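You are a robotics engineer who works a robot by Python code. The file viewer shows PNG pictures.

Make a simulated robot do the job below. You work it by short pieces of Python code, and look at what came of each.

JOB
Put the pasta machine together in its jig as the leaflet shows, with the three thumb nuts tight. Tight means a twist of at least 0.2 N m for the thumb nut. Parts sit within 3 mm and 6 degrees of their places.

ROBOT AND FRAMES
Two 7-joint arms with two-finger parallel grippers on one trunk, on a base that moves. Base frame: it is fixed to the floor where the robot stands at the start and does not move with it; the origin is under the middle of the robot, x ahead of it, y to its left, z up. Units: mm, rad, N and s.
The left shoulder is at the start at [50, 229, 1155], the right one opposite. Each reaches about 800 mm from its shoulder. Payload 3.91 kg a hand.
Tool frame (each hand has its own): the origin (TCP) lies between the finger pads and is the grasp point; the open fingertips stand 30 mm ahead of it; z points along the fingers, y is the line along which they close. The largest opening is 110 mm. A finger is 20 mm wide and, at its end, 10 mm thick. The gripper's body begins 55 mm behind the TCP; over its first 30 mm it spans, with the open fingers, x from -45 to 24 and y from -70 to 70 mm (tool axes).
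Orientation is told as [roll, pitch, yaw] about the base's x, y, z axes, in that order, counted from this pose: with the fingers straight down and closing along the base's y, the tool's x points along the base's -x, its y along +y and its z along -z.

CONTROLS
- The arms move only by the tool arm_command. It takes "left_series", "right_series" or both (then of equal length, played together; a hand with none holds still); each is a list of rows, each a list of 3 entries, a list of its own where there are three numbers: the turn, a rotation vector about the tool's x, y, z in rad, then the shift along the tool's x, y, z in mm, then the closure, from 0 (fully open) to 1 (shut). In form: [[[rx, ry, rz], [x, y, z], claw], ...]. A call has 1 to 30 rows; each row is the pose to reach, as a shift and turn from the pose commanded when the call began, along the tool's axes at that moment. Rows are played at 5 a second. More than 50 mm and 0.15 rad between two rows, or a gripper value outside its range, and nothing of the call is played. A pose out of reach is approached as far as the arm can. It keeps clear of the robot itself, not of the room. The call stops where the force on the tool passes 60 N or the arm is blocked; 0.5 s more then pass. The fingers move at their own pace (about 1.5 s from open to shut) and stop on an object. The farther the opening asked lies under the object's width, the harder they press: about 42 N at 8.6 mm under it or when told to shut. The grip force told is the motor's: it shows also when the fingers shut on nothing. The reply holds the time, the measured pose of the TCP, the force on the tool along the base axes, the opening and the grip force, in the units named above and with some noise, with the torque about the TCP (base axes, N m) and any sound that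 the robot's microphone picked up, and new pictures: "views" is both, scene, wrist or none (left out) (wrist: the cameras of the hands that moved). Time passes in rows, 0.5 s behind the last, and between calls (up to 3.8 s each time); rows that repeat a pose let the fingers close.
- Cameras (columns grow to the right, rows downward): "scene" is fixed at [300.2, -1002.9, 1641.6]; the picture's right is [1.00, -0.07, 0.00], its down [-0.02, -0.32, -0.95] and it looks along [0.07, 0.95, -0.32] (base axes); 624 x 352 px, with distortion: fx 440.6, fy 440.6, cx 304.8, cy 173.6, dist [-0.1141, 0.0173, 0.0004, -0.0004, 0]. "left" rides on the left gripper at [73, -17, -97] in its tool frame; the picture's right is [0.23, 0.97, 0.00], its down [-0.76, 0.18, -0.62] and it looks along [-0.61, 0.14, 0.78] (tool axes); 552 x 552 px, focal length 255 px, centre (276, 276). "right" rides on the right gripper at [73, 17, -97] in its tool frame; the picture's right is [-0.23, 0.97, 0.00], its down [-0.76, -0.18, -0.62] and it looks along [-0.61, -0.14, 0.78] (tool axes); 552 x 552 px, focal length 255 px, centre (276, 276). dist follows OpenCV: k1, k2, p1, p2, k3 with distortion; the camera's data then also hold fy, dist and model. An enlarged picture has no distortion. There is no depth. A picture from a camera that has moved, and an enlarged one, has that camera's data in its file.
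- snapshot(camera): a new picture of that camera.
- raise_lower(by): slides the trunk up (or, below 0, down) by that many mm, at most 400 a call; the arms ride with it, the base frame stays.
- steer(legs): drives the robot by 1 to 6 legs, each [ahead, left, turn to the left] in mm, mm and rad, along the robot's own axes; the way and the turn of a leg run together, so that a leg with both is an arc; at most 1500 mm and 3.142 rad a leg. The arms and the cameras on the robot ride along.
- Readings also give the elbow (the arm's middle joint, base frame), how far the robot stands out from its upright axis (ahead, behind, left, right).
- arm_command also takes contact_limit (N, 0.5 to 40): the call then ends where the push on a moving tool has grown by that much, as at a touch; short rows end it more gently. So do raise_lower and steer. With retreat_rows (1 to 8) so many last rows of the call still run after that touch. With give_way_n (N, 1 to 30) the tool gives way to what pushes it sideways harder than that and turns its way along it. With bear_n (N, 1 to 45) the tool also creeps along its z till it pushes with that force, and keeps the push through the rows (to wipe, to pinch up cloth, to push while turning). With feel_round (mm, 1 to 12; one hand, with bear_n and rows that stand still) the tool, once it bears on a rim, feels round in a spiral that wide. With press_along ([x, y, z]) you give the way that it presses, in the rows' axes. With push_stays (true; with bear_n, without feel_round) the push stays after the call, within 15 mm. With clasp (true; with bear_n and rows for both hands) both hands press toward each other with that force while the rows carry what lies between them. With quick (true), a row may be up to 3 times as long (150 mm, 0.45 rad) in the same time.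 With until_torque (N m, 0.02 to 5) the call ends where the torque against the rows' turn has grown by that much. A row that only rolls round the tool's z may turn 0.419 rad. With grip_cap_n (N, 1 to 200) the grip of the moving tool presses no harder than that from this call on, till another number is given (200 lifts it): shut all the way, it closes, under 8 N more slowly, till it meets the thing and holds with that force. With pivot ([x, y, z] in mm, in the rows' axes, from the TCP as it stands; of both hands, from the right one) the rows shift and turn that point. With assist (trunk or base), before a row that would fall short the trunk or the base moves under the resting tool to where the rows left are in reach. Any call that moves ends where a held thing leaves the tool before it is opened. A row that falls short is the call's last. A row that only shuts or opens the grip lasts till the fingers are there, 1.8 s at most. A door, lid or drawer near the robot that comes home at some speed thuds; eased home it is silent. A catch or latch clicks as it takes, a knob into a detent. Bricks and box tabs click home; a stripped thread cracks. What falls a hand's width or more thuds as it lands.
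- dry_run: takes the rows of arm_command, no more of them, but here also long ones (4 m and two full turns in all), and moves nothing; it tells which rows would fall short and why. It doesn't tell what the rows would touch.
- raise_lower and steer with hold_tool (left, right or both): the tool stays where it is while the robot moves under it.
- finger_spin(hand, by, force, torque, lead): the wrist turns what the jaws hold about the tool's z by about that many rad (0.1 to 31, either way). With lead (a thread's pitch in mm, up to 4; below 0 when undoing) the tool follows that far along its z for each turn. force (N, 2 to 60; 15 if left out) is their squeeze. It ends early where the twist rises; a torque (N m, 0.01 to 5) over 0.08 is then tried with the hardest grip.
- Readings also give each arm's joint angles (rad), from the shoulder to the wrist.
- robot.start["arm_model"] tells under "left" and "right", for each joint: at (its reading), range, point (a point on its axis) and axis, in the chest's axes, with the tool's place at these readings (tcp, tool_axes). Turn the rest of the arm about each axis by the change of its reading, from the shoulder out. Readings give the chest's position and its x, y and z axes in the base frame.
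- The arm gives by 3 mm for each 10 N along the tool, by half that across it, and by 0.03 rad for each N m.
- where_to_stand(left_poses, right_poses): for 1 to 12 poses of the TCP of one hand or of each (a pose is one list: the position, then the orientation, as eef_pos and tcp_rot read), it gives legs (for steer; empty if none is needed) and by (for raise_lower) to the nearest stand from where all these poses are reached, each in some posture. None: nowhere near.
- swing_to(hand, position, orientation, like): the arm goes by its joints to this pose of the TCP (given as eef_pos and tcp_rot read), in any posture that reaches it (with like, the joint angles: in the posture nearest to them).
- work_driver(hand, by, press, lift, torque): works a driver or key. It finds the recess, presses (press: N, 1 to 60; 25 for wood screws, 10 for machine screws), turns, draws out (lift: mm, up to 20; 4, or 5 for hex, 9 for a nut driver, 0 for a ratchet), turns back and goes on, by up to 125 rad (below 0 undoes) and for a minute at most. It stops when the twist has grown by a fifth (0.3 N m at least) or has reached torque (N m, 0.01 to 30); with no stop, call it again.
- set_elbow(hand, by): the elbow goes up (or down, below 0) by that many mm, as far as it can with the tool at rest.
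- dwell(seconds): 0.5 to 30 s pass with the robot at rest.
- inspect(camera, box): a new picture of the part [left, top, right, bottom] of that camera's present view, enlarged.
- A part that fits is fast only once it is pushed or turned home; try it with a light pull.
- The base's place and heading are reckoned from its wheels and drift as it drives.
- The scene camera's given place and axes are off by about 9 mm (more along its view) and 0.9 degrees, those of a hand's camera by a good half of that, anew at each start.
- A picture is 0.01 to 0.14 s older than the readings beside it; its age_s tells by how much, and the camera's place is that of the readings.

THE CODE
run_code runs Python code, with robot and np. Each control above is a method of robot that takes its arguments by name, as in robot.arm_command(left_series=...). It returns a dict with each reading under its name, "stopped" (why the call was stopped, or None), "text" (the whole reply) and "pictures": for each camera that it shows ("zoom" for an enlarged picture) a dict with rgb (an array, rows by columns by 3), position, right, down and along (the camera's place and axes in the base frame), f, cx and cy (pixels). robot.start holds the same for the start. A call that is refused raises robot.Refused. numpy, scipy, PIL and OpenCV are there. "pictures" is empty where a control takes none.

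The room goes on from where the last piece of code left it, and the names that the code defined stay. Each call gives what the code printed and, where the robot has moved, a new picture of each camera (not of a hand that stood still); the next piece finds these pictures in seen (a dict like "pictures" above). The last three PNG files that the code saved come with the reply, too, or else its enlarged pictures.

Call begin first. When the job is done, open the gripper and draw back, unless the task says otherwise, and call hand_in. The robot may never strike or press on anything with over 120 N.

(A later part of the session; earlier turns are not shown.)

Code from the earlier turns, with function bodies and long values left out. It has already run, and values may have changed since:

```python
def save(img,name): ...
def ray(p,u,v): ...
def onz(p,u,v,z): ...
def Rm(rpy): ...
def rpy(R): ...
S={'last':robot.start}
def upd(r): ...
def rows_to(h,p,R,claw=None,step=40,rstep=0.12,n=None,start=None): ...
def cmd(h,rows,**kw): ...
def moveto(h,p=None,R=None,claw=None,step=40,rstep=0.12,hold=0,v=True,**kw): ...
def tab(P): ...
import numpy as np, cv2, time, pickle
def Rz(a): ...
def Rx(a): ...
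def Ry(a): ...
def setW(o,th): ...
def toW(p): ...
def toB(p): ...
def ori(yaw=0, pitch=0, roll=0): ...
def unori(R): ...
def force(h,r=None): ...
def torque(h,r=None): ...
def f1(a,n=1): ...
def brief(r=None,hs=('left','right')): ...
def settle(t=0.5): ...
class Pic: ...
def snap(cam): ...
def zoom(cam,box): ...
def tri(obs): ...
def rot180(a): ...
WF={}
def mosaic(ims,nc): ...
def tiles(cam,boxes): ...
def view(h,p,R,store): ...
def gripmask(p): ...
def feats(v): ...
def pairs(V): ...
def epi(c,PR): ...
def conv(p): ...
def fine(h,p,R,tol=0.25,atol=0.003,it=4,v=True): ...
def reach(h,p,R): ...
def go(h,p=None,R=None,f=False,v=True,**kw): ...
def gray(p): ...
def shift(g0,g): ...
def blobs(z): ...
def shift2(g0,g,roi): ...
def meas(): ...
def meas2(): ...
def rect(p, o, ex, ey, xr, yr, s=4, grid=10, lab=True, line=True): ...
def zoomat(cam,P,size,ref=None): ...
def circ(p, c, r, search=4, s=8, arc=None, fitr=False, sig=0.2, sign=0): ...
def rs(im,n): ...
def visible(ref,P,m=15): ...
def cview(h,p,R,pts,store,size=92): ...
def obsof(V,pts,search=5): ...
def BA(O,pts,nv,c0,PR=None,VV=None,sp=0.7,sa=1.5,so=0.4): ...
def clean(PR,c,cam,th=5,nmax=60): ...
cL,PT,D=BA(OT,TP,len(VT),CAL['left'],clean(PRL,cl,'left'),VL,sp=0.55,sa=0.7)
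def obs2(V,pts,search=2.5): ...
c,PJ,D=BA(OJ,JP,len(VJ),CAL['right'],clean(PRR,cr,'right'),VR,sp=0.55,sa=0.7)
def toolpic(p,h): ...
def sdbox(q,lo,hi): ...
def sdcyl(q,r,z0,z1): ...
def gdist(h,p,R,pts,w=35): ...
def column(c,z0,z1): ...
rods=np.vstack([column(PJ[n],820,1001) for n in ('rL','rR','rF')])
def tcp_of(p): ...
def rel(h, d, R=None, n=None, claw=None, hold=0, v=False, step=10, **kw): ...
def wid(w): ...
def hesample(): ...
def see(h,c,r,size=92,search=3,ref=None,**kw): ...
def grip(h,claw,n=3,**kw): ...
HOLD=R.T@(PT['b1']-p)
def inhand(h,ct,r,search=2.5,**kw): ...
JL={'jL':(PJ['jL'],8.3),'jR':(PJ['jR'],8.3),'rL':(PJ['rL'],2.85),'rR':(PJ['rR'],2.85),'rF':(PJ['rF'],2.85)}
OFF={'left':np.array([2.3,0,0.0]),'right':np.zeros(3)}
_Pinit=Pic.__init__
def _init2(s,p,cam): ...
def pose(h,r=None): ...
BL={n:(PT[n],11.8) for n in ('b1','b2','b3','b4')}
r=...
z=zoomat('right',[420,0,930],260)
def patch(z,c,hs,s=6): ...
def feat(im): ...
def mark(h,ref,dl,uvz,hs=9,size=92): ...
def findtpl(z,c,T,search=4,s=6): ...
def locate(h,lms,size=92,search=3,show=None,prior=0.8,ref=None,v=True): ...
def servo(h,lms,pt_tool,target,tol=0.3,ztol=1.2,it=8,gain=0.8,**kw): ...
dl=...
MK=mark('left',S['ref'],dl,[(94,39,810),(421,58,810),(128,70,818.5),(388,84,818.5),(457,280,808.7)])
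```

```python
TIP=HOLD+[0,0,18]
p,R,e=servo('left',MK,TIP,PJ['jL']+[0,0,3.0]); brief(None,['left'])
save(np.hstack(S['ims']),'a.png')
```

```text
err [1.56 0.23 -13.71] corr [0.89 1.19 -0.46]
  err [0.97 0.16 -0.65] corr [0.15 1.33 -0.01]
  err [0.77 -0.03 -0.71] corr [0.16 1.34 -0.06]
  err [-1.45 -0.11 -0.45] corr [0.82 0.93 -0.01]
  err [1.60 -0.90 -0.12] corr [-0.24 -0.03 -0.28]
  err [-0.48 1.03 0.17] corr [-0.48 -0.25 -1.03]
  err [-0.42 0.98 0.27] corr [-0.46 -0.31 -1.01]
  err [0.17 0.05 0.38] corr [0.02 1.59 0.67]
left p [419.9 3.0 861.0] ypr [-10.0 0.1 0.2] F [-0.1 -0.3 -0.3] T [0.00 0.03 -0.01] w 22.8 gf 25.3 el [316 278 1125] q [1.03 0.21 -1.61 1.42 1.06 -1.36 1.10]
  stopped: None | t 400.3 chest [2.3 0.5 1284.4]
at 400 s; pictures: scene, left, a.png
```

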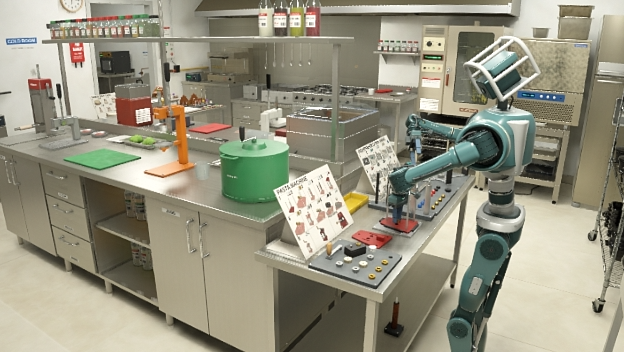

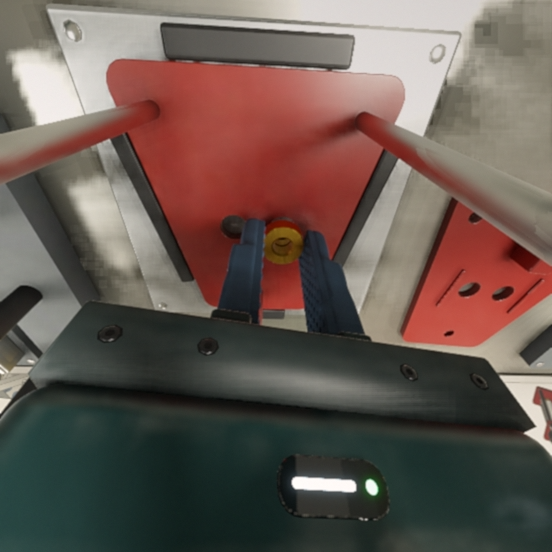

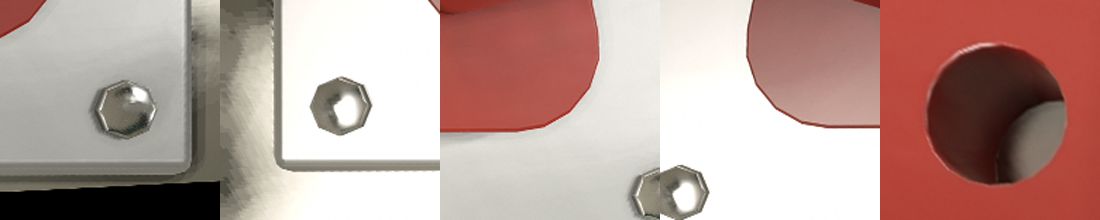

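```python
r=rel('left',[0,0,-14],step=1,contact_limit=6,v=True); settle(0.5)
p,R,dl=locate('left',MK); print('tip',f1(p+R@TIP-PJ['jL'],2)); m=inhand('left',HOLD,11.8); brief(None,['left'])
save(zoomat('left',PJ['jL'],120).rgb,'a.png')
```

```text
left p [420.9 2.0 848.7] ypr [-10.0 0.1 0.3] F [0.9 -0.0 4.1] T [0.03 -0.02 0.03] w 22.8 gf 25.2 el [313 273 1119] q [1.01 0.20 -1.61 1.38 1.04 -1.33 1.08]
  stopped: None | t 403.4 chest [2.2 0.6 1284.5] 
  weak t0 0.56
locate left tcp [419.75 3.16 850.54] corr [-0.53 0.39 1.00] res {'t1': 0.33, 't2': 0.28, 't3': 0.36, 't4': 0.45}
tip [0.92 -0.32 -8.23]
in hand [-0.04 -0.24 22.23] 1.09
left p [420.9 2.0 848.7] ypr [-10.1 0.3 0.3] F [0.9 0.8 4.0] T [0.07 0.02 -0.01] w 22.8 gf 24.9 el [311 275 1121] q [1.01 0.20 -1.61 1.38 1.04 -1.33 1.09]
  stopped: None | t 403.9 chest [2.1 0.6 1284.4]
at 404 s; pictures: scene, left, a.png
```

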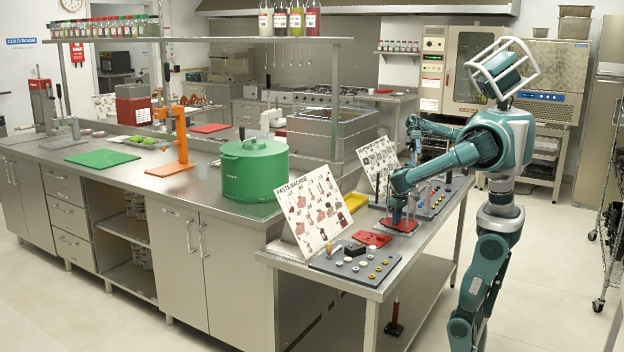

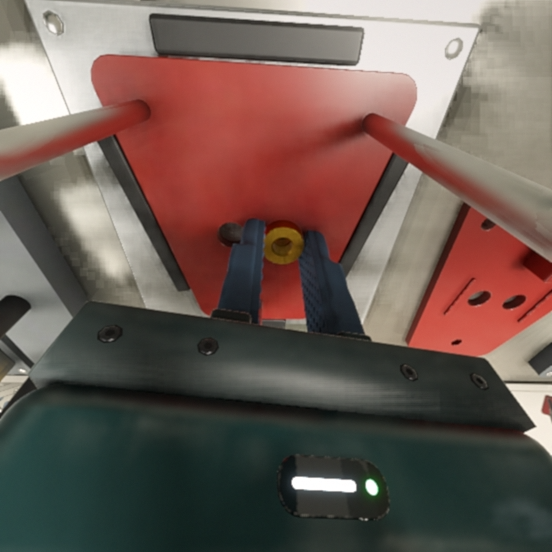

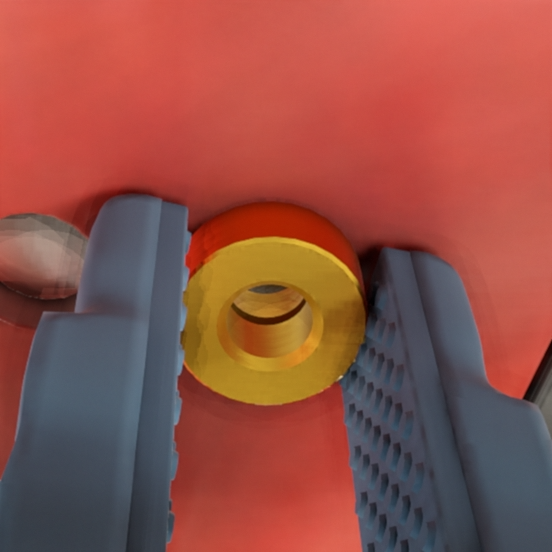

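```python
r=cmd('left',[[[0,0,0],[0,0,0],1.0]]*6,bear_n=10); brief(r,['left'])
p,R,dl=locate('left',MK); print('tip',f1(p+R@TIP-PJ['jL'],2)); m=inhand('left',HOLD,11.8)
grip('left',wid(34),n=4)
r=rel('left',[-1,0,40],step=5,contact_limit=5,v=True); settle(.5)
p,R,dl=locate('left',{'jR':(PJ['jR'],8.3),'hL':(PJ['hL'],8.3),'hR':(PJ['hR'],8.3)})
m=see('left',PJ['jL']+[0,0,10]-dl,11.8); print('bush top',f1(m['c']+dl-PJ['jL'],2)); save(m['z'].rgb,'a.png')
```

```text
left p [420.9 2.0 848.7] ypr [-10.1 0.3 0.3] F [0.4 1.8 8.9] T [0.05 0.05 -0.01] w 22.8 gf 25.0 el [313 273 1120] q [1.01 0.20 -1.61 1.38 1.04 -1.33 1.08]
  stopped: None | t 405.4 chest [1.4 0.9 1285.1] 
  weak t0 0.56
locate left tcp [419.73 3.16 850.49] corr [-0.55 0.37 1.01] res {'t1': 0.35, 't2': 0.27, 't3': 0.33, 't4': 0.45}
tip [0.92 -0.33 -8.27]
in hand [-0.09 -0.32 22.23] 1.1
left p [420.8 1.5 852.0] ypr [-10.0 0.1 0.2] F [-0.0 0.0 0.1] T [-0.03 0.00 -0.02] w 34.0 gf 0.1 el [314 270 1121] q [1.01 0.20 -1.61 1.39 1.05 -1.34 1.09]
  stopped: None | t 407.8 chest [2.8 1.3 1285.7] 
left p [419.0 2.4 883.7] ypr [-10.0 0.1 0.2] F [-0.1 -0.8 0.5] T [0.02 0.02 -0.04] w 34.0 gf 0.0 el [318 281 1132] q [1.05 0.23 -1.58 1.48 1.07 -1.41 1.12]
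  stopped: None | t 410.8 chest [2.8 1.3 1285.7] 
locate left tcp [417.24 3.68 884.71] corr [-0.22 2.63 -0.27] res {'jR': 0.34, 'hL': 0.18, 'hR': 0.12}
bush top [0.56 -0.64 10.00]
at 411 s; pictures: scene, left, a.png
```

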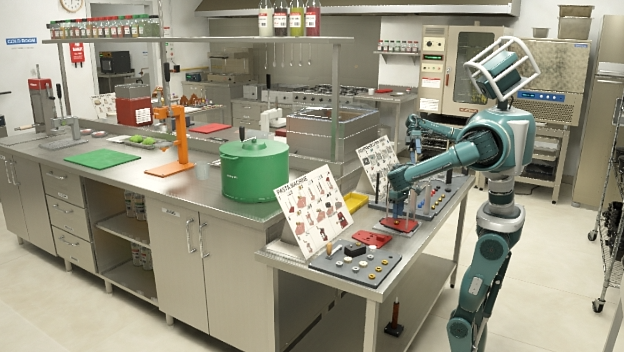

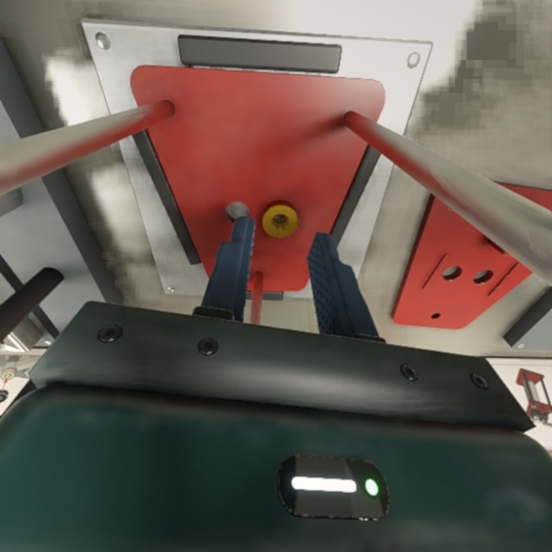

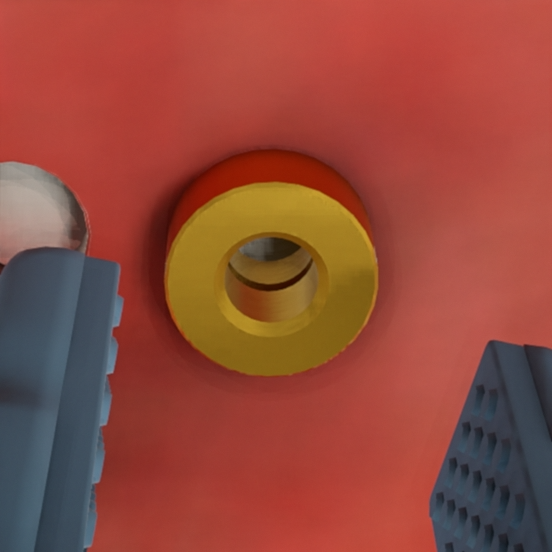

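```python
go('left',[418.5,3.5,1070],ori(-10,0),step=10,contact_limit=5)
go('left',[330,330,1060],ori(0,0),claw=wid(42))
def pick_bush(name,lms,yaw=0):
    c=PT[name]
    go('left',c+[0,0,60],ori(yaw,0),claw=wid(42),step=25); settle(.5)
    p,R,dl=locate('left',lms)
    rel('left',c+[0,0,30]-p,step=8); settle(.5)
    p,R,e=servo('left',lms,np.array([0,0,22.3]),c,tol=0.5,ztol=0.7)
    grip('left',1.0,grip_cap_n=30); settle(.5)
    p,R,dl=locate('left',lms); H=R.T@(c-p); print('top centre in tool',f1(H,2))
    r=rel('left',[0,0,14],step=2,v=True,contact_limit=15)
    if r['stopped']: raise RuntimeError('lift stopped')
    rel('left',[0,0,40]); settle(.5)
    m=inhand('left',H,11.8); save(m['z'].rgb,'a.png')
    return H
HOLD=pick_bush('b2',{n:BL[n] for n in ('b2','b3','b4')})
```

```text
left p [419.5 4.0 1071.9] ypr [-10.1 -0.1 -0.1] F [-0.4 0.6 0.0] T [0.01 -0.01 -0.02] w 34.0 gf 0.0 el [347 294 1214] q [1.33 0.27 -1.36 1.71 1.36 -1.74 1.22]
  stopped: None | t 419.2 chest [1.3 0.7 1284.4] 
left p [329.0 329.4 1059.7] ypr [0.1 -0.2 0.3] F [0.3 0.1 0.6] T [-0.02 0.04 0.00] w 41.9 gf 0.0 el [108 536 1265] q [1.11 1.44 -1.22 2.27 1.46 -1.53 0.83]
  stopped: None | t 421.7 chest [2.2 1.7 1285.3] 
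left p [323.9 367.6 886.0] ypr [0.2 -0.1 -0.2] F [-0.7 0.4 0.0] T [0.00 0.01 0.00] w 41.9 gf 0.1 el [115 528 1232] q [0.84 1.36 -1.49 1.98 1.14 -1.06 0.74]
  stopped: None | t 423.7 chest [2.7 1.3 1284.1] 
locate left tcp [321.98 368.16 886.05] corr [-0.52 0.13 -0.08] res {'b2': 0.11, 'b3': 0.1, 'b4': 0.12}
  err [-2.68 1.60 -8.07] corr [0.36 0.13 -0.25]
  err [-1.46 -0.43 0.24] corr [-0.14 0.53 -0.01]
  err [-0.15 -0.12 -0.01] corr [-0.82 0.92 -0.04]
left p [326.0 369.7 847.8] ypr [0.2 -0.1 -0.2] F [0.2 0.1 0.3] T [0.00 0.00 0.01] w 22.8 gf 25.1 el [126 521 1208] q [0.79 1.28 -1.51 1.88 1.10 -0.99 0.74]
  stopped: None | t 430.2 chest [2.7 1.3 1284.1] 
locate left tcp [325.92 367.82 847.93] corr [-0.66 1.19 -0.30] res {'b2': 0.07, 'b3': 0.05, 'b4': 0.1}
top centre in tool [0.39 -0.30 22.06]
left p [324.8 367.9 861.9] ypr [0.2 -0.1 -0.2] F [0.3 -0.3 -0.3] T [0.01 0.01 0.03] w 22.8 gf 25.6 el [129 525 1216] q [0.80 1.31 -1.50 1.92 1.11 -1.02 0.74]
  stopped: None | t 432.6 chest [2.7 1.3 1284.1] 
in hand [0.41 -0.48 22.06] 1.01
at 434 s; pictures: scene, left, a.png
```

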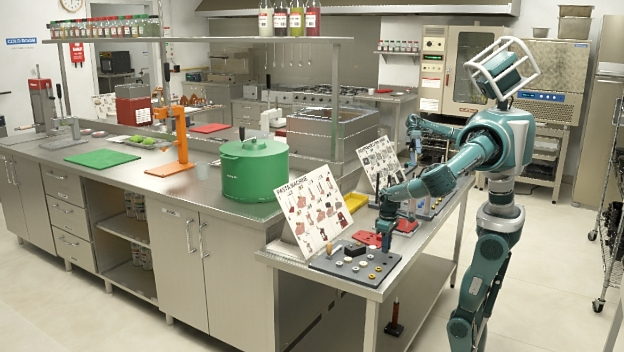

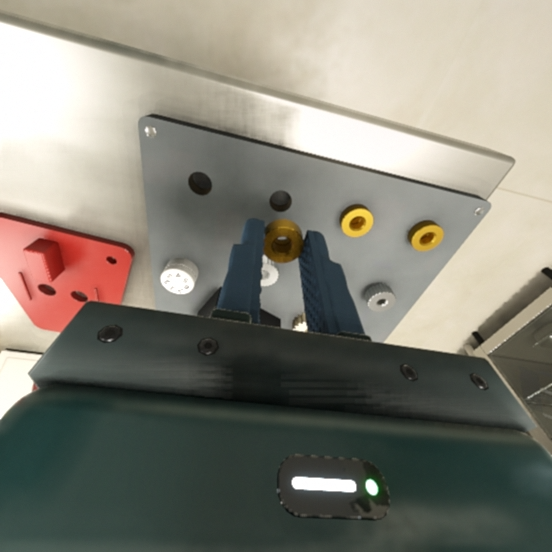

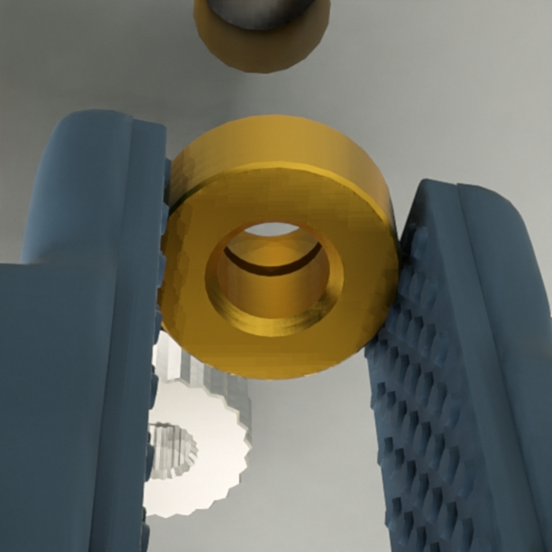

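```python
R=ori(-115,0)
for dz in (0,40,80): print({k:round(float(v.min()-4),1) for k,v in gdist('left',PJ['jR']+[0,0,32+dz],R,rods).items()})
go('left',[340,330,1080],ori(-30,0))
go('left',[400,130,1085],ori(-115,0))
go('left',[419,-26.5,1075],R); settle(1)
JL={'bL':(PJ['jL']+[0,0,10],11.8),'jR':(PJ['jR'],8.3),'rL':(PJ['rL'],2.85),'rR':(PJ['rR'],2.85),'rF':(PJ['rF'],2.85)}
p,_,dl=locate('left',{n:JL[n] for n in ('bL','jR','rF')},search=4,show='a.png',prior=1.5)
```

```text
{'body': 8.3, 'box': 16.2, 'flange': 14.0, 'wrist': 8.2, 'cam': 46.6, 'brk': 26.7, 'carr': 18.3, 'fing': 24.2}
{'body': 8.3, 'box': 16.2, 'flange': 14.0, 'wrist': 47.0, 'cam': 46.6, 'brk': 27.2, 'carr': 18.3, 'fing': 24.2}
{'body': 8.3, 'box': 16.2, 'flange': 35.9, 'wrist': 86.8, 'cam': 57.6, 'brk': 51.0, 'carr': 18.3, 'fing': 24.2}
left p [337.9 328.5 1082.2] ypr [-30.1 0.3 0.3] F [0.4 0.0 -1.1] T [-0.01 -0.01 0.02] w 22.8 gf 24.5 el [114 536 1268] q [1.14 1.42 -1.16 2.25 1.51 -1.59 0.29]
  stopped: None | t 435.8 chest [2.7 1.2 1284.1] 
left p [401.0 130.2 1082.3] ypr [-115.3 0.2 0.2] F [-0.5 0.2 0.0] T [0.01 -0.02 -0.02] w 22.8 gf 25.2 el [298 410 1226] q [1.31 0.69 -1.31 2.01 1.43 -1.73 -0.72]
  stopped: None | t 438.8 chest [1.7 0.5 1285.1] 
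left p [418.3 -24.0 1072.4] ypr [-115.0 -0.0 -0.3] F [0.5 0.2 0.0] T [-0.02 -0.03 0.01] w 22.8 gf 25.2 el [352 267 1220] q [1.35 0.18 -1.39 1.64 1.37 -1.72 -0.58]
  stopped: None | t 440.1 chest [1.6 0.6 1285.3] 
locate left tcp [416.49 -22.38 1073.92] corr [-1.83 1.42 1.26] res {'bL': 0.3, 'jR': 0.2, 'rF': 0.14}
at 441 s; pictures: scene, left, a.png
```

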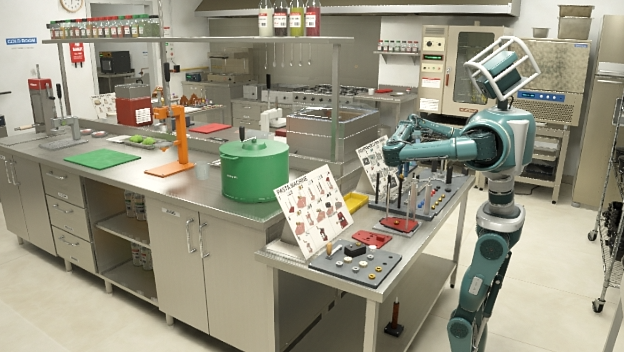

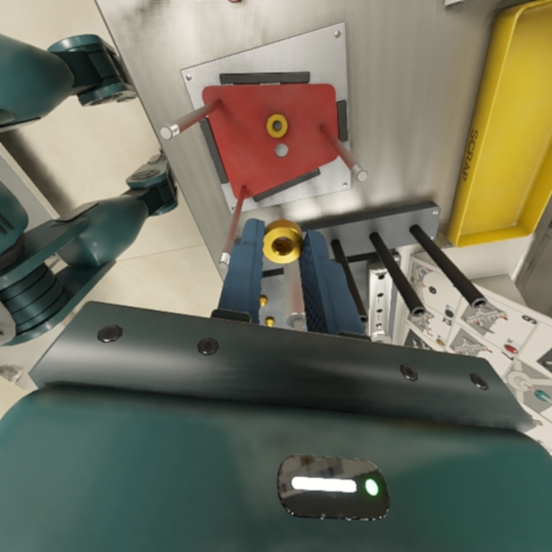

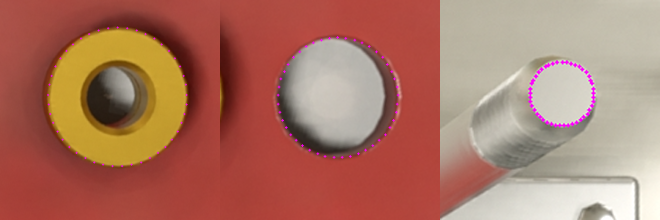

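```python
def down_to(h,lms,xy,z,lim=3,step=6):
    p,R,dl=locate(h,lms)
    r=rel(h,np.array([xy[0],xy[1],z])-p,step=step,contact_limit=lim); settle(.5)
    if r['stopped']: raise RuntimeError('touch')
L2={n:JL[n] for n in ('bL','jR')}
down_to('left',L2,PJ['jR'],1010)
down_to('left',L2,PJ['jR'],955)
down_to('left',L2,PJ['jR'],925)
down_to('left',L2,PJ['jR'],895)
p,R,dl=locate('left',L2,show='b.png'); brief(None,['left'])
z=zoomat('right',[420,-20,930],260); save(np.rot90(z.rgb),'a.png')
```

```text
locate left tcp [416.43 -22.66 1072.72] corr [-1.89 1.13 0.05] res {'bL': 0.3, 'jR': 0.22}
locate left tcp [420.25 -26.72 1011.96] corr [-0.51 1.60 0.05] res {'bL': 0.33, 'jR': 0.29}
locate left tcp [418.38 -27.27 954.32] corr [-0.38 0.48 0.34] res {'bL': 0.29, 'jR': 0.27}
locate left tcp [420.17 -25.79 925.37] corr [-0.10 0.71 0.52] res {'bL': 0.31, 'jR': 0.29}
locate left tcp [418.86 -27.59 894.64] corr [-1.04 1.23 0.53] res {'bL': 0.33, 'jR': 0.28}
left p [419.1 -27.9 895.8] ypr [-115.0 0.1 -0.3] F [-0.5 0.1 -0.1] T [0.00 0.00 0.04] w 22.8 gf 25.3 el [328 256 1140] q [1.09 0.14 -1.59 1.41 1.11 -1.41 -0.69]
  stopped: None | t 452.0 chest [1.7 0.5 1285.1]
at 452 s; pictures: scene, left, b.png, a.png
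```

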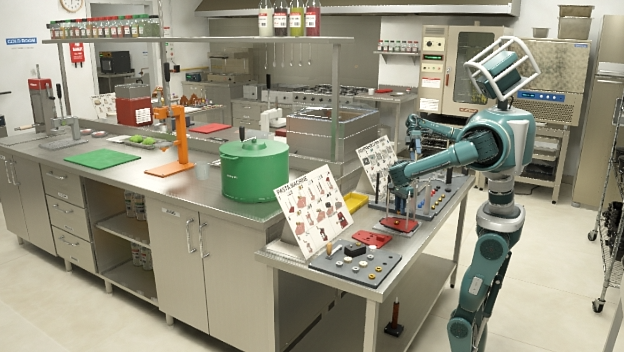

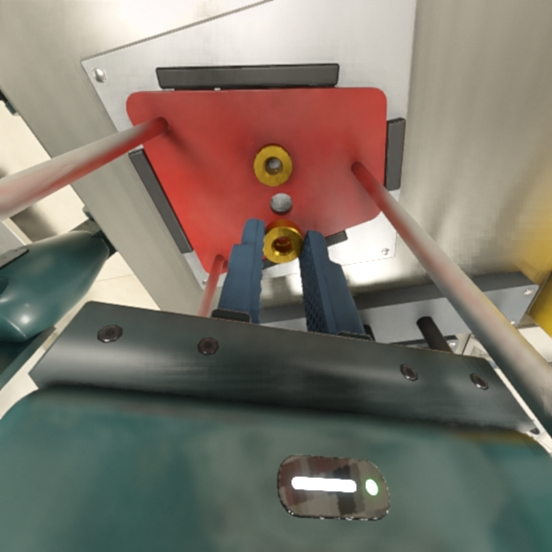

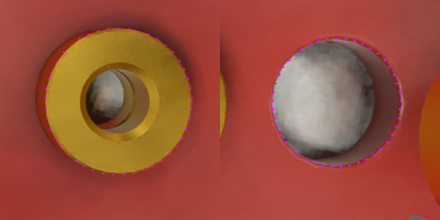

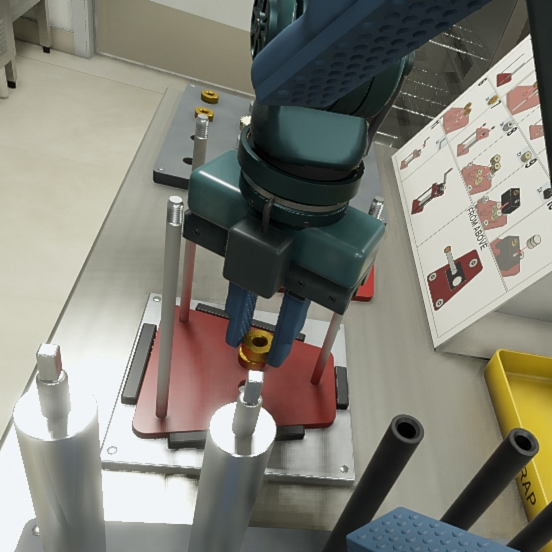

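```python
p,R,dl=locate('left',{'jR':JL['jR']})
MK=mark('left',S['ref'],dl,[(273,165,828.5),(133,98,818.5),(380,95,818.5),(100,76,810)],hs=10)
TIP=HOLD+[0,0,18]
down_to('left',MK,PJ['jR'],866)
p,R,e=servo('left',MK,TIP,PJ['jR']+[0,0,2.5],tol=0.35); brief(None,['left'])
if np.hypot(*e[:2])<0.6:
    r=rel('left',[0,0,-13],step=1,contact_limit=6,v=True); settle(0.5)
    p,R,dl=locate('left',MK); print('tip',f1(p+R@TIP-PJ['jR'],2)); m=inhand('left',HOLD,11.8)
save(zoomat('left',PJ['jR'],140).rgb,'a.png')
```

```text
locate left tcp [419.04 -28.14 893.88] corr [-0.87 0.68 -0.23] res {'jR': 0.04}
locate left tcp [419.06 -28.14 893.91] corr [-0.84 0.68 -0.20] res {'t0': 0.01, 't1': 0.01, 't2': 0.03, 't3': 0.01}
  err [-0.11 0.02 -5.74] corr [-1.82 0.71 -0.74]
  err [-0.50 -0.37 0.82] corr [-1.15 -0.47 -0.86]
  err [0.59 0.16 -0.38] corr [-0.13 -0.08 -1.26]
  err [0.92 -0.81 -1.14] corr [-1.46 -0.42 -1.14]
  err [-0.34 -0.45 0.08] corr [-0.71 0.29 -0.75]
  err [0.10 0.97 -0.76] corr [-1.33 1.92 -0.73]
  err [-0.63 0.35 0.66] corr [0.07 -0.19 -0.73]
  err [-0.13 -0.57 0.81] corr [-0.41 0.49 -0.91]
  err [0.00 -0.41 -1.07] corr [-1.08 0.70 -2.15]
left p [420.6 -26.6 863.9] ypr [-114.9 0.2 -0.2] F [0.3 0.5 -0.4] T [-0.02 0.01 0.01] w 22.8 gf 25.4 el [324 246 1128] q [1.06 0.12 -1.64 1.34 1.10 -1.34 -0.72]
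  stopped: None | t 465.5 chest [2.4 -0.1 1283.5] 
left p [419.8 -26.3 849.7] ypr [-114.9 0.2 -0.2] F [-0.3 0.1 2.1] T [0.01 -0.06 -0.01] w 22.8 gf 25.4 el [321 244 1125] q [1.03 0.11 -1.65 1.30 1.08 -1.32 -0.73]
  stopped: None | t 468.3 chest [2.1 0.0 1283.6] 
  weak t0 0.57
locate left tcp [418.96 -27.22 849.30] corr [-0.41 0.50 -0.91] res {'t1': 0.01, 't2': 0.05, 't3': 0.05}
tip [-0.35 -0.26 -9.37]
in hand [0.42 -0.38 22.06] 1.16
at 469 s; pictures: scene, left, marks.png, a.png
```

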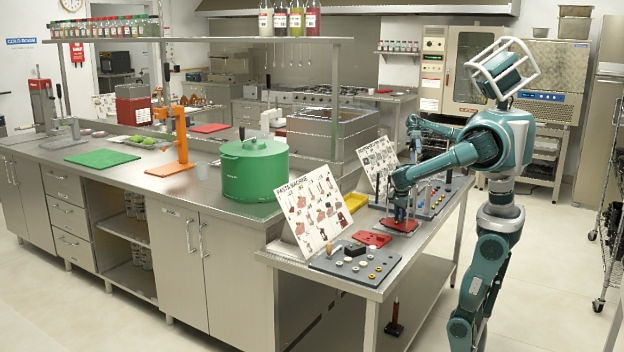

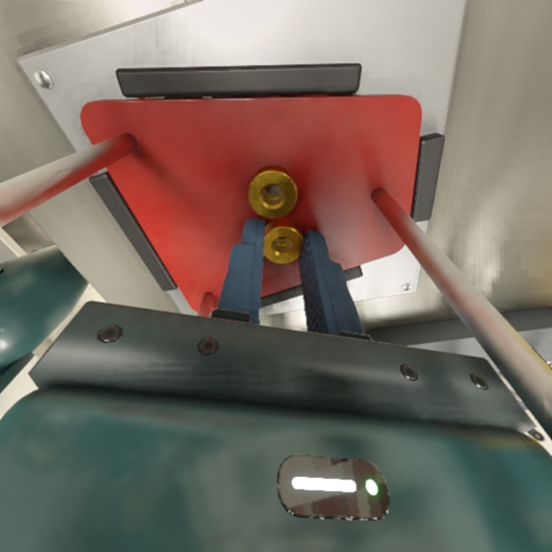

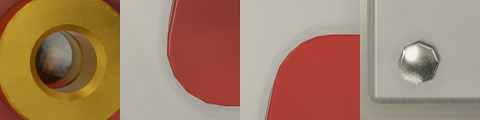

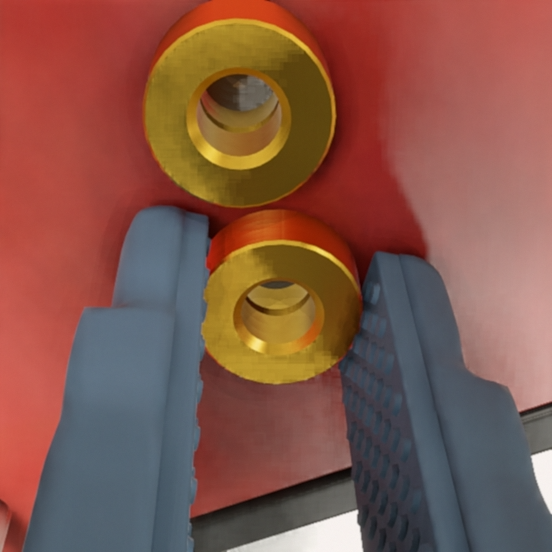

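```python
r=cmd('left',[[[0,0,0],[0,0,0],1.0]]*6,bear_n=10); brief(r,['left'])
p,R,dl=locate('left',{k:MK[k] for k in ('t1','t2','t3')}); print('tip',f1(p+R@TIP-PJ['jR'],2)); m=inhand('left',HOLD,11.8)
grip('left',wid(32),n=4)
r=rel('left',[0,0,40],step=5,contact_limit=5,v=True); settle(.5)
save(zoomat('left',PJ['jR']+[0,12,8],120).rgb,'a.png')
L2={'bL':(PJ['jL']+[0.3,-0.4,10],11.8),'bR':(PJ['jR']+[0,0,10],11.8)}
down_to('left',L2,PJ['jR'],960,lim=4)
down_to('left',L2,PJ['jR'],1075,lim=4,step=10)
go('left',[340,300,1100],ori(-30,0),claw=0.0)
```

```text
left p [419.7 -26.3 849.6] ypr [-115.0 0.1 -0.1] F [-0.7 2.1 8.8] T [0.04 -0.03 -0.03] w 22.8 gf 25.8 el [315 244 1125] q [1.03 0.11 -1.65 1.30 1.08 -1.32 -0.73]
  stopped: None | t 470.2 chest [1.2 0.9 1283.8] 
locate left tcp [418.97 -27.31 849.35] corr [-0.30 0.43 -0.82] res {'t1': 0.02, 't2': 0.08, 't3': 0.1}
tip [-0.29 -0.34 -9.32]
in hand [0.42 -0.38 22.06] 1.15
left p [419.7 -25.7 852.3] ypr [-115.0 0.1 -0.2] F [-0.0 -0.1 0.1] T [-0.01 0.01 -0.01] w 32.0 gf 0.0 el [319 246 1123] q [1.04 0.11 -1.64 1.31 1.09 -1.32 -0.73]
  stopped: None | t 472.5 chest [2.4 0.1 1283.8] 
left p [419.9 -27.5 885.0] ypr [-115.0 0.1 -0.2] F [-0.5 0.4 0.4] T [-0.01 0.01 0.00] w 32.0 gf 0.1 el [325 252 1136] q [1.08 0.14 -1.61 1.40 1.11 -1.39 -0.69]
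  stopped: None | t 475.2 chest [2.4 0.1 1283.8] 
locate left tcp [418.00 -27.73 885.45] corr [-0.60 0.88 1.01] res {'bL': 0.38, 'bR': 0.35}
locate left tcp [420.62 -25.86 960.53] corr [-0.43 0.18 0.47] res {'bL': 0.31, 'bR': 0.29}
left p [334.9 300.2 1099.9] ypr [-29.5 -0.1 -0.1] F [0.5 0.5 -0.1] T [-0.01 0.02 0.01] w 109.9 gf 0.0 el [138 527 1256] q [1.19 1.33 -1.12 2.28 1.55 -1.68 0.41]
  stopped: None | t 488.3 chest [2.4 1.3 1282.7]
at 488 s; pictures: scene, left, a.png
```

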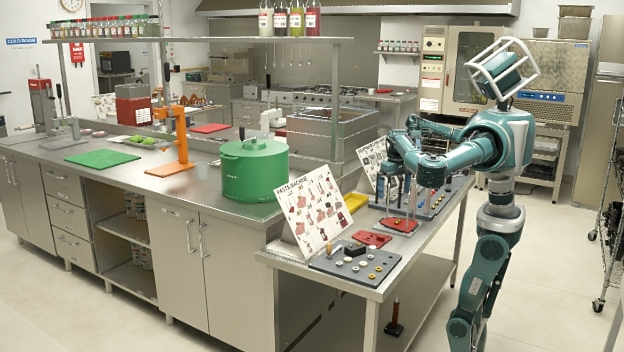

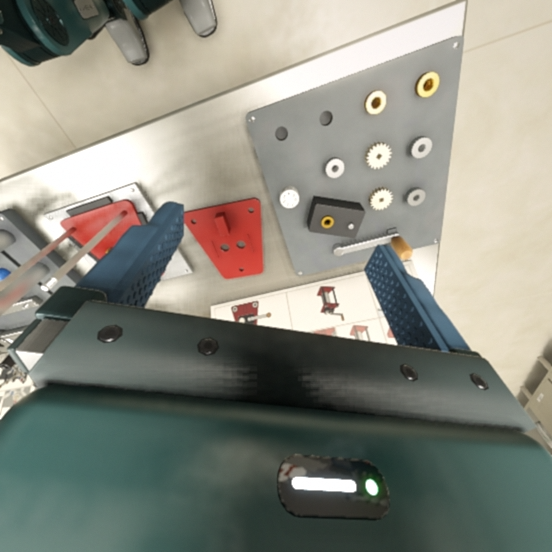

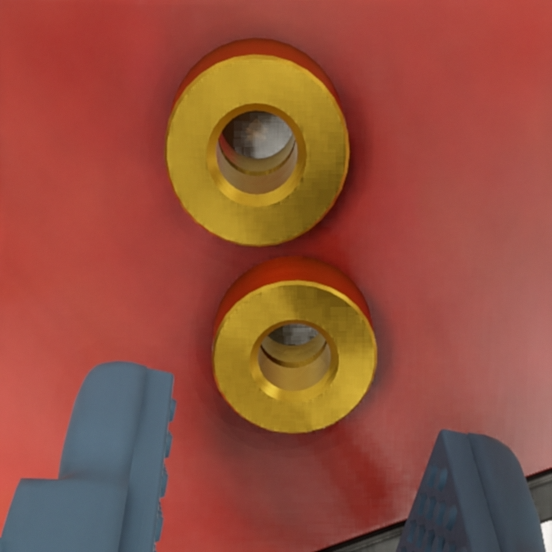

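```python
go('right',[428,-230,1150],ori(30,0,45))
RP={'ro1':([338,-176,968],14),'ro2':([408,-176,968],14),'bL':(PJ['jL']+[0,0,10],11.8),'bR':(PJ['jR']+[0,0,10],11.8),'s1':(PJ['s1'],7.8),'rR':(PJ['rR'],2.85)}
VRO=[]
for p,o in [([400,-170,1120],(0,0,0)),([380,-120,1100],(-60,0,0)),([390,-140,1100],(-90,0,0)),([400,-220,1110],(20,0,0))]:
    cview('right',p,ori(*o),RP,VRO,size=110)
save(mosaic([d[n].rgb if n in d else np.zeros((552,552,3),np.uint8) for n in ('ro1','ro2') for d in VRO],4),'a.png')
```

```text
right p [428.9 -230.7 1148.4] ypr [30.1 0.1 45.3] F [0.4 0.2 -0.7] T [-0.04 0.02 0.00] w 110.2 gf 0.1 el [240 -453 1175] q [0.96 0.84 -0.66 1.57 -1.15 1.90 -2.90]
  stopped: None | t 489.1 chest [2.3 1.3 1282.7] 
[400.9 -168.2 1119.7] [-0.1 0.1 -0.1] ['ro1', 'ro2', 'bL', 'bR', 's1', 'rR']
[380.1 -120.6 1099.9] [-59.9 0.3 -0.2] ['ro1', 'ro2', 'bL', 'bR', 's1', 'rR']
[388.1 -139.0 1100.0] [-90.1 -0.2 -0.3] ['ro1', 'ro2', 'bR', 'rR']
[399.3 -221.2 1110.3] [19.7 0.2 0.3] ['ro1', 'ro2', 'bL', 'bR', 's1', 'rR']
at 505 s; pictures: scene, right
```

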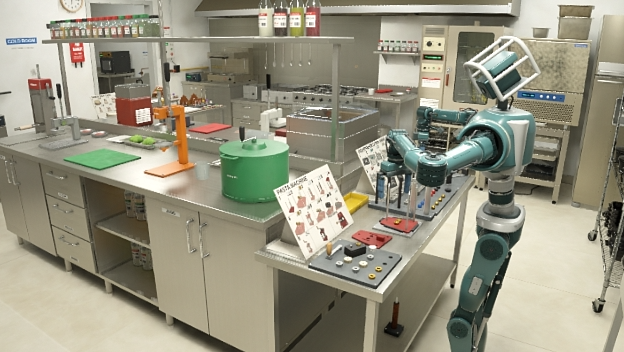

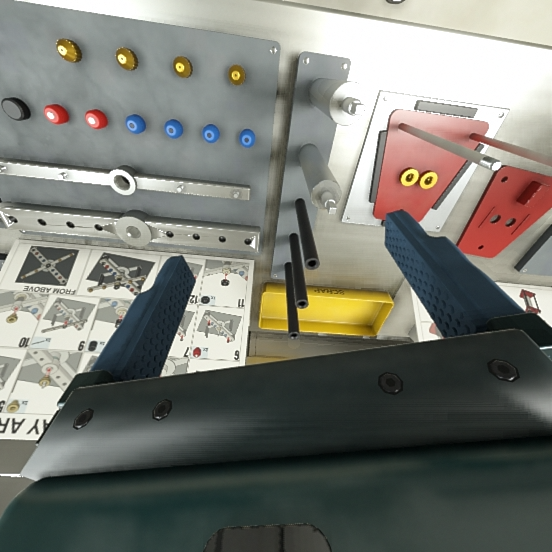

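```python
save(mosaic([rs(d[n].rgb,400) if n in d else np.zeros((400,400,3),np.uint8) for n in ('ro1','ro2') for d in VRO],4),'ro.png')
save(mosaic([rect(d[n],[0,0,1002],[0,-1,0],[1,0,0],(156,196),(RP[n][0][0]-20,RP[n][0][0]+20),s=10,grid=5,line=False) for n in ('ro1','ro2') for d in VRO],4),'ro2.png')
```

```text
at 505 s; pictures: ro.png, ro2.png
```

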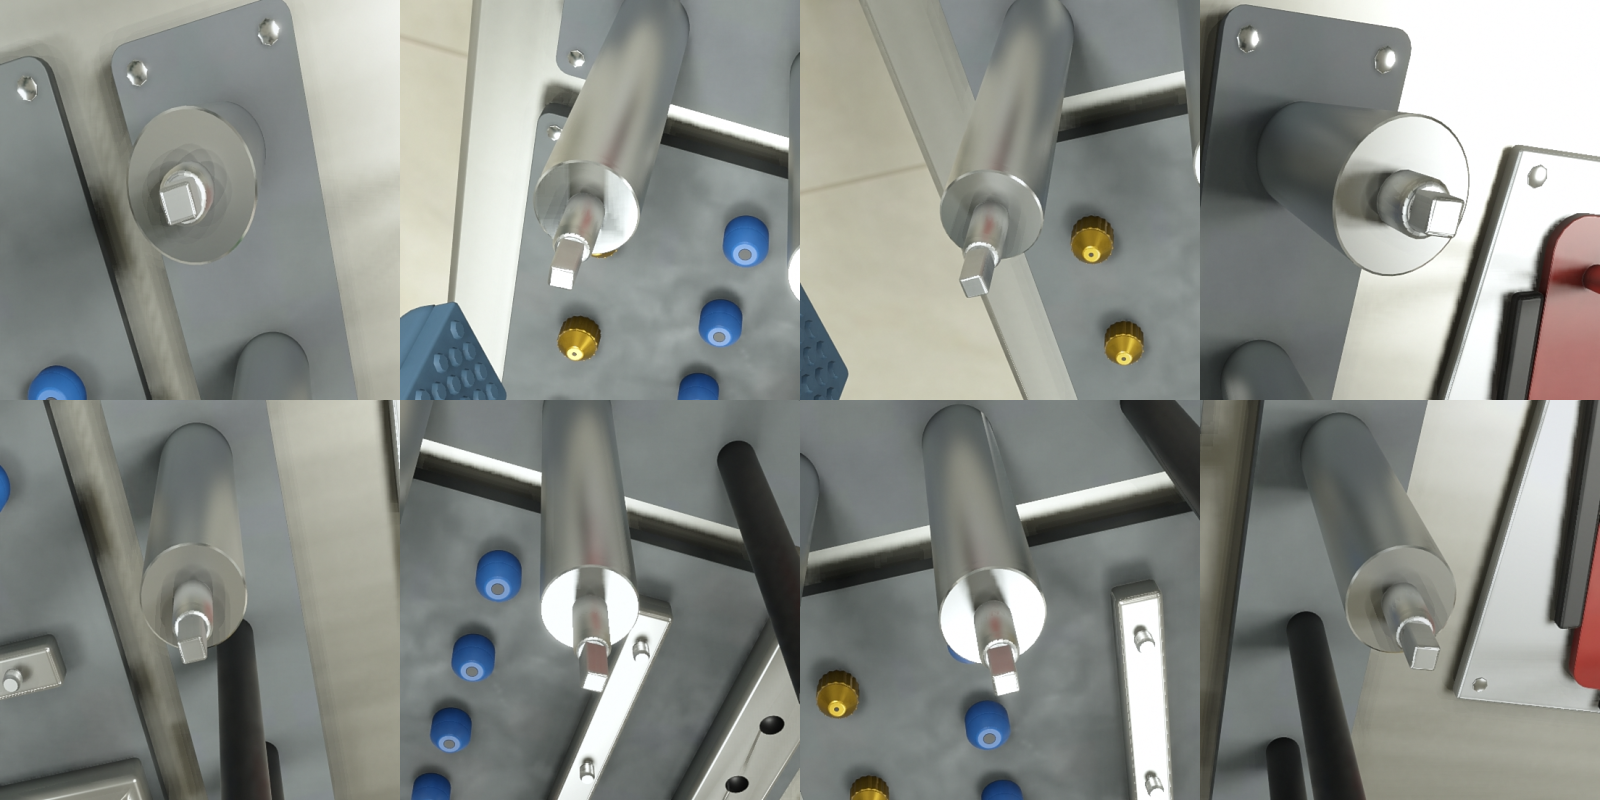

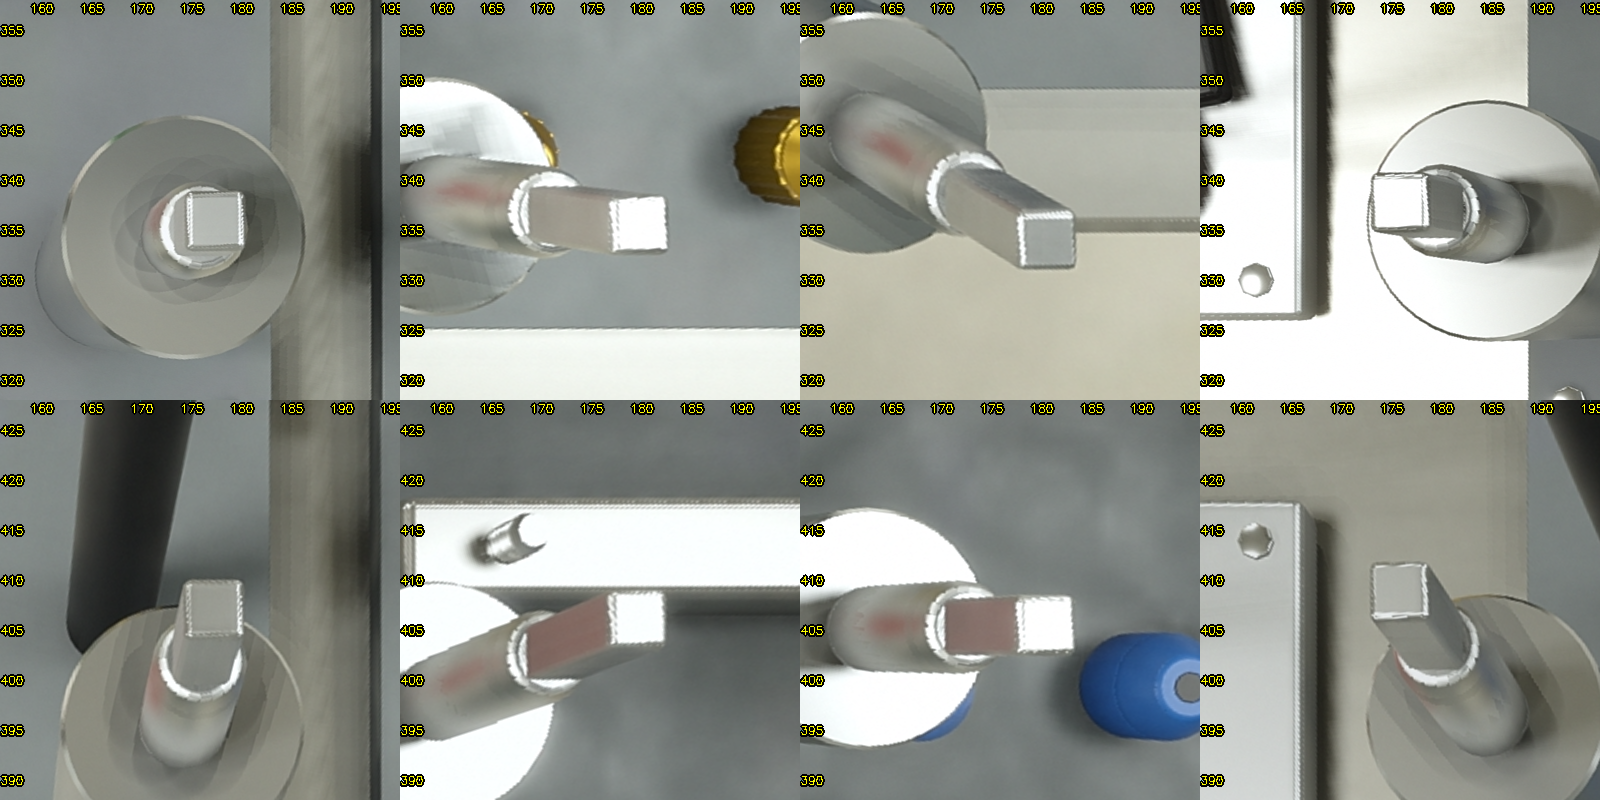

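```python
def pl2obs(pic,P): u,v=pic.proj(P); return (pic,u,v)
sq={'ro1':[(335.9,-177.3),(335.6,-179.7),(334.1,-180.4),(337.8,-176.0)],'ro2':[(407.3,-177.1),(406.1,-179.3),(405.6,-180.1),(408.9,-176.0)]}
for n in sq:
    X,e=tri([pl2obs(d[n],[*q,1002]) for d,q in zip(VRO,sq[n])]); print(n,'tip',f1(X,2),f1(e,2)); RP[n+'t']=X
def multi(V,n,c,r,search=3,fitr=True,it=2):
    c=np.array(c,float)
    for k in range(it):
        o=[];ims=[];rr_=[]
        for d in V:
            if n in d:
                cc,rr,v,ov=circ(d[n],c,r,search=search,fitr=fitr); o.append(pl2obs(d[n],cc)); ims.append(rs(ov,200)); rr_.append(rr)
        c,e=tri(o); r=np.median(rr_); search=min(search,2)
    print(n,f1(c,2),'r',round(r,2),'res',f1(e,2)); return c,r,ims
I=[]
for n,c,r in [('ro1',[336.2,-176.8,968],14),('ro2',[406.2,-176.8,968],14),('bL',PJ['jL']+[0,0,10],11.8),('bR',PJ['jR']+[0,0,10],11.8),('s1',PJ['s1'],7.8),('rR',PJ['rR'],2.85)]:
    c,r,ims=multi(VRO,n,c,r,search=4,fitr=n!='rR'); RP[n]=(c,r); I+=ims+[np.zeros((200,200,3),np.uint8)]*(4-len(ims))
save(mosaic(I,8),'a.png')
```

```text
ro1 tip [336.28 -177.06 1006.65] [0.67 0.54 0.60 1.28]
ro2 tip [405.78 -177.01 1006.35] [0.40 0.97 0.47 1.26]
ro1 [336.20 -177.08 973.34] r 13.5 res [0.82 0.39 0.39 1.25]
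ro2 [405.45 -177.13 973.33] r 13.6 res [0.73 0.79 0.51 1.27]
bL [418.65 0.31 830.91] r 11.55 res [0.77 0.83 1.45]
bR [417.85 -28.53 830.84] r 11.55 res [0.71 0.84 0.13 1.48]
s1 [475.16 -177.06 984.16] r 7.95 res [0.26 1.10 1.25]
rR [358.93 -63.51 1002.89] r 2.85 res [0.69 0.48 0.24 1.35]
at 505 s; pictures: a.png
```

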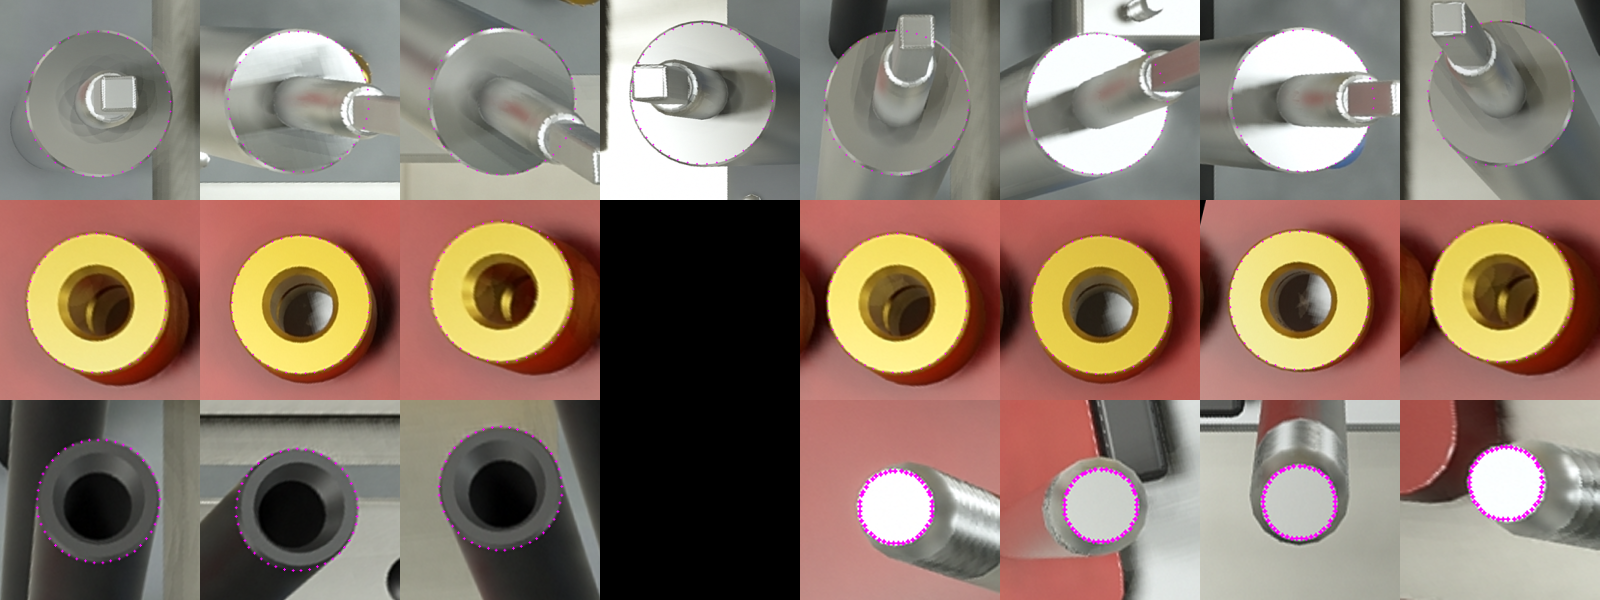

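```python
go('left',[400,250,1060],ori(-90,20),claw=1.0)
go('left',[410,125,935],ori(-90,45),step=20,contact_limit=5)
go('right',[406,-177,1110],ori(0,0))
go('right',[406,-177,1060],ori(-90,0),claw=wid(48)); settle(1)
RL={'ro2':([406,-176.5,972],13.6),'ro1':([336.5,-176.5,972],13.6),'s1':(PJ['s1'],7.8)}
p,R,dl=locate('right',RL,show='a.png')
```

```text
left p [400.8 251.6 1062.7] ypr [-90.1 19.8 -0.3] F [0.9 0.3 0.2] T [-0.00 0.04 0.00] w 20.5 gf 0.2 el [168 514 1232] q [1.08 1.20 -1.14 2.02 1.66 -1.38 -0.81]
  stopped: None | t 507.3 chest [2.0 0.9 1285.5] 
left p [408.6 125.0 931.7] ypr [-90.2 45.2 0.4] F [-0.4 0.5 -0.1] T [-0.03 0.00 0.02] w 0.3 gf 20.3 el [197 463 1137] q [0.74 0.91 -1.20 1.77 1.71 -0.85 -1.07]
  stopped: None | t 515.2 chest [1.8 1.0 1285.5] 
right p [406.9 -176.2 1110.6] ypr [0.1 -0.1 -0.5] F [-0.3 -0.1 0.1] T [-0.04 -0.02 -0.04] w 110.2 gf 0.1 el [275 -444 1251] q [1.40 0.81 -1.32 2.01 -1.63 1.74 -1.97]
  stopped: None | t 516.3 chest [1.8 1.0 1285.8] 
right p [406.1 -175.4 1058.7] ypr [-90.1 -0.1 0.2] F [0.8 -0.9 -0.4] T [0.04 0.02 -0.03] w 48.3 gf 0.0 el [268 -440 1218] q [1.25 0.82 -1.31 2.02 -1.76 1.68 -0.41]
  stopped: None | t 519.6 chest [1.9 1.0 1285.8] 
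locate right tcp [406.00 -174.34 1058.98] corr [-0.53 0.38 0.00] res {'ro2': 0.35, 'ro1': 0.2, 's1': 0.22}
at 521 s; pictures: scene, right, left, a.png
```

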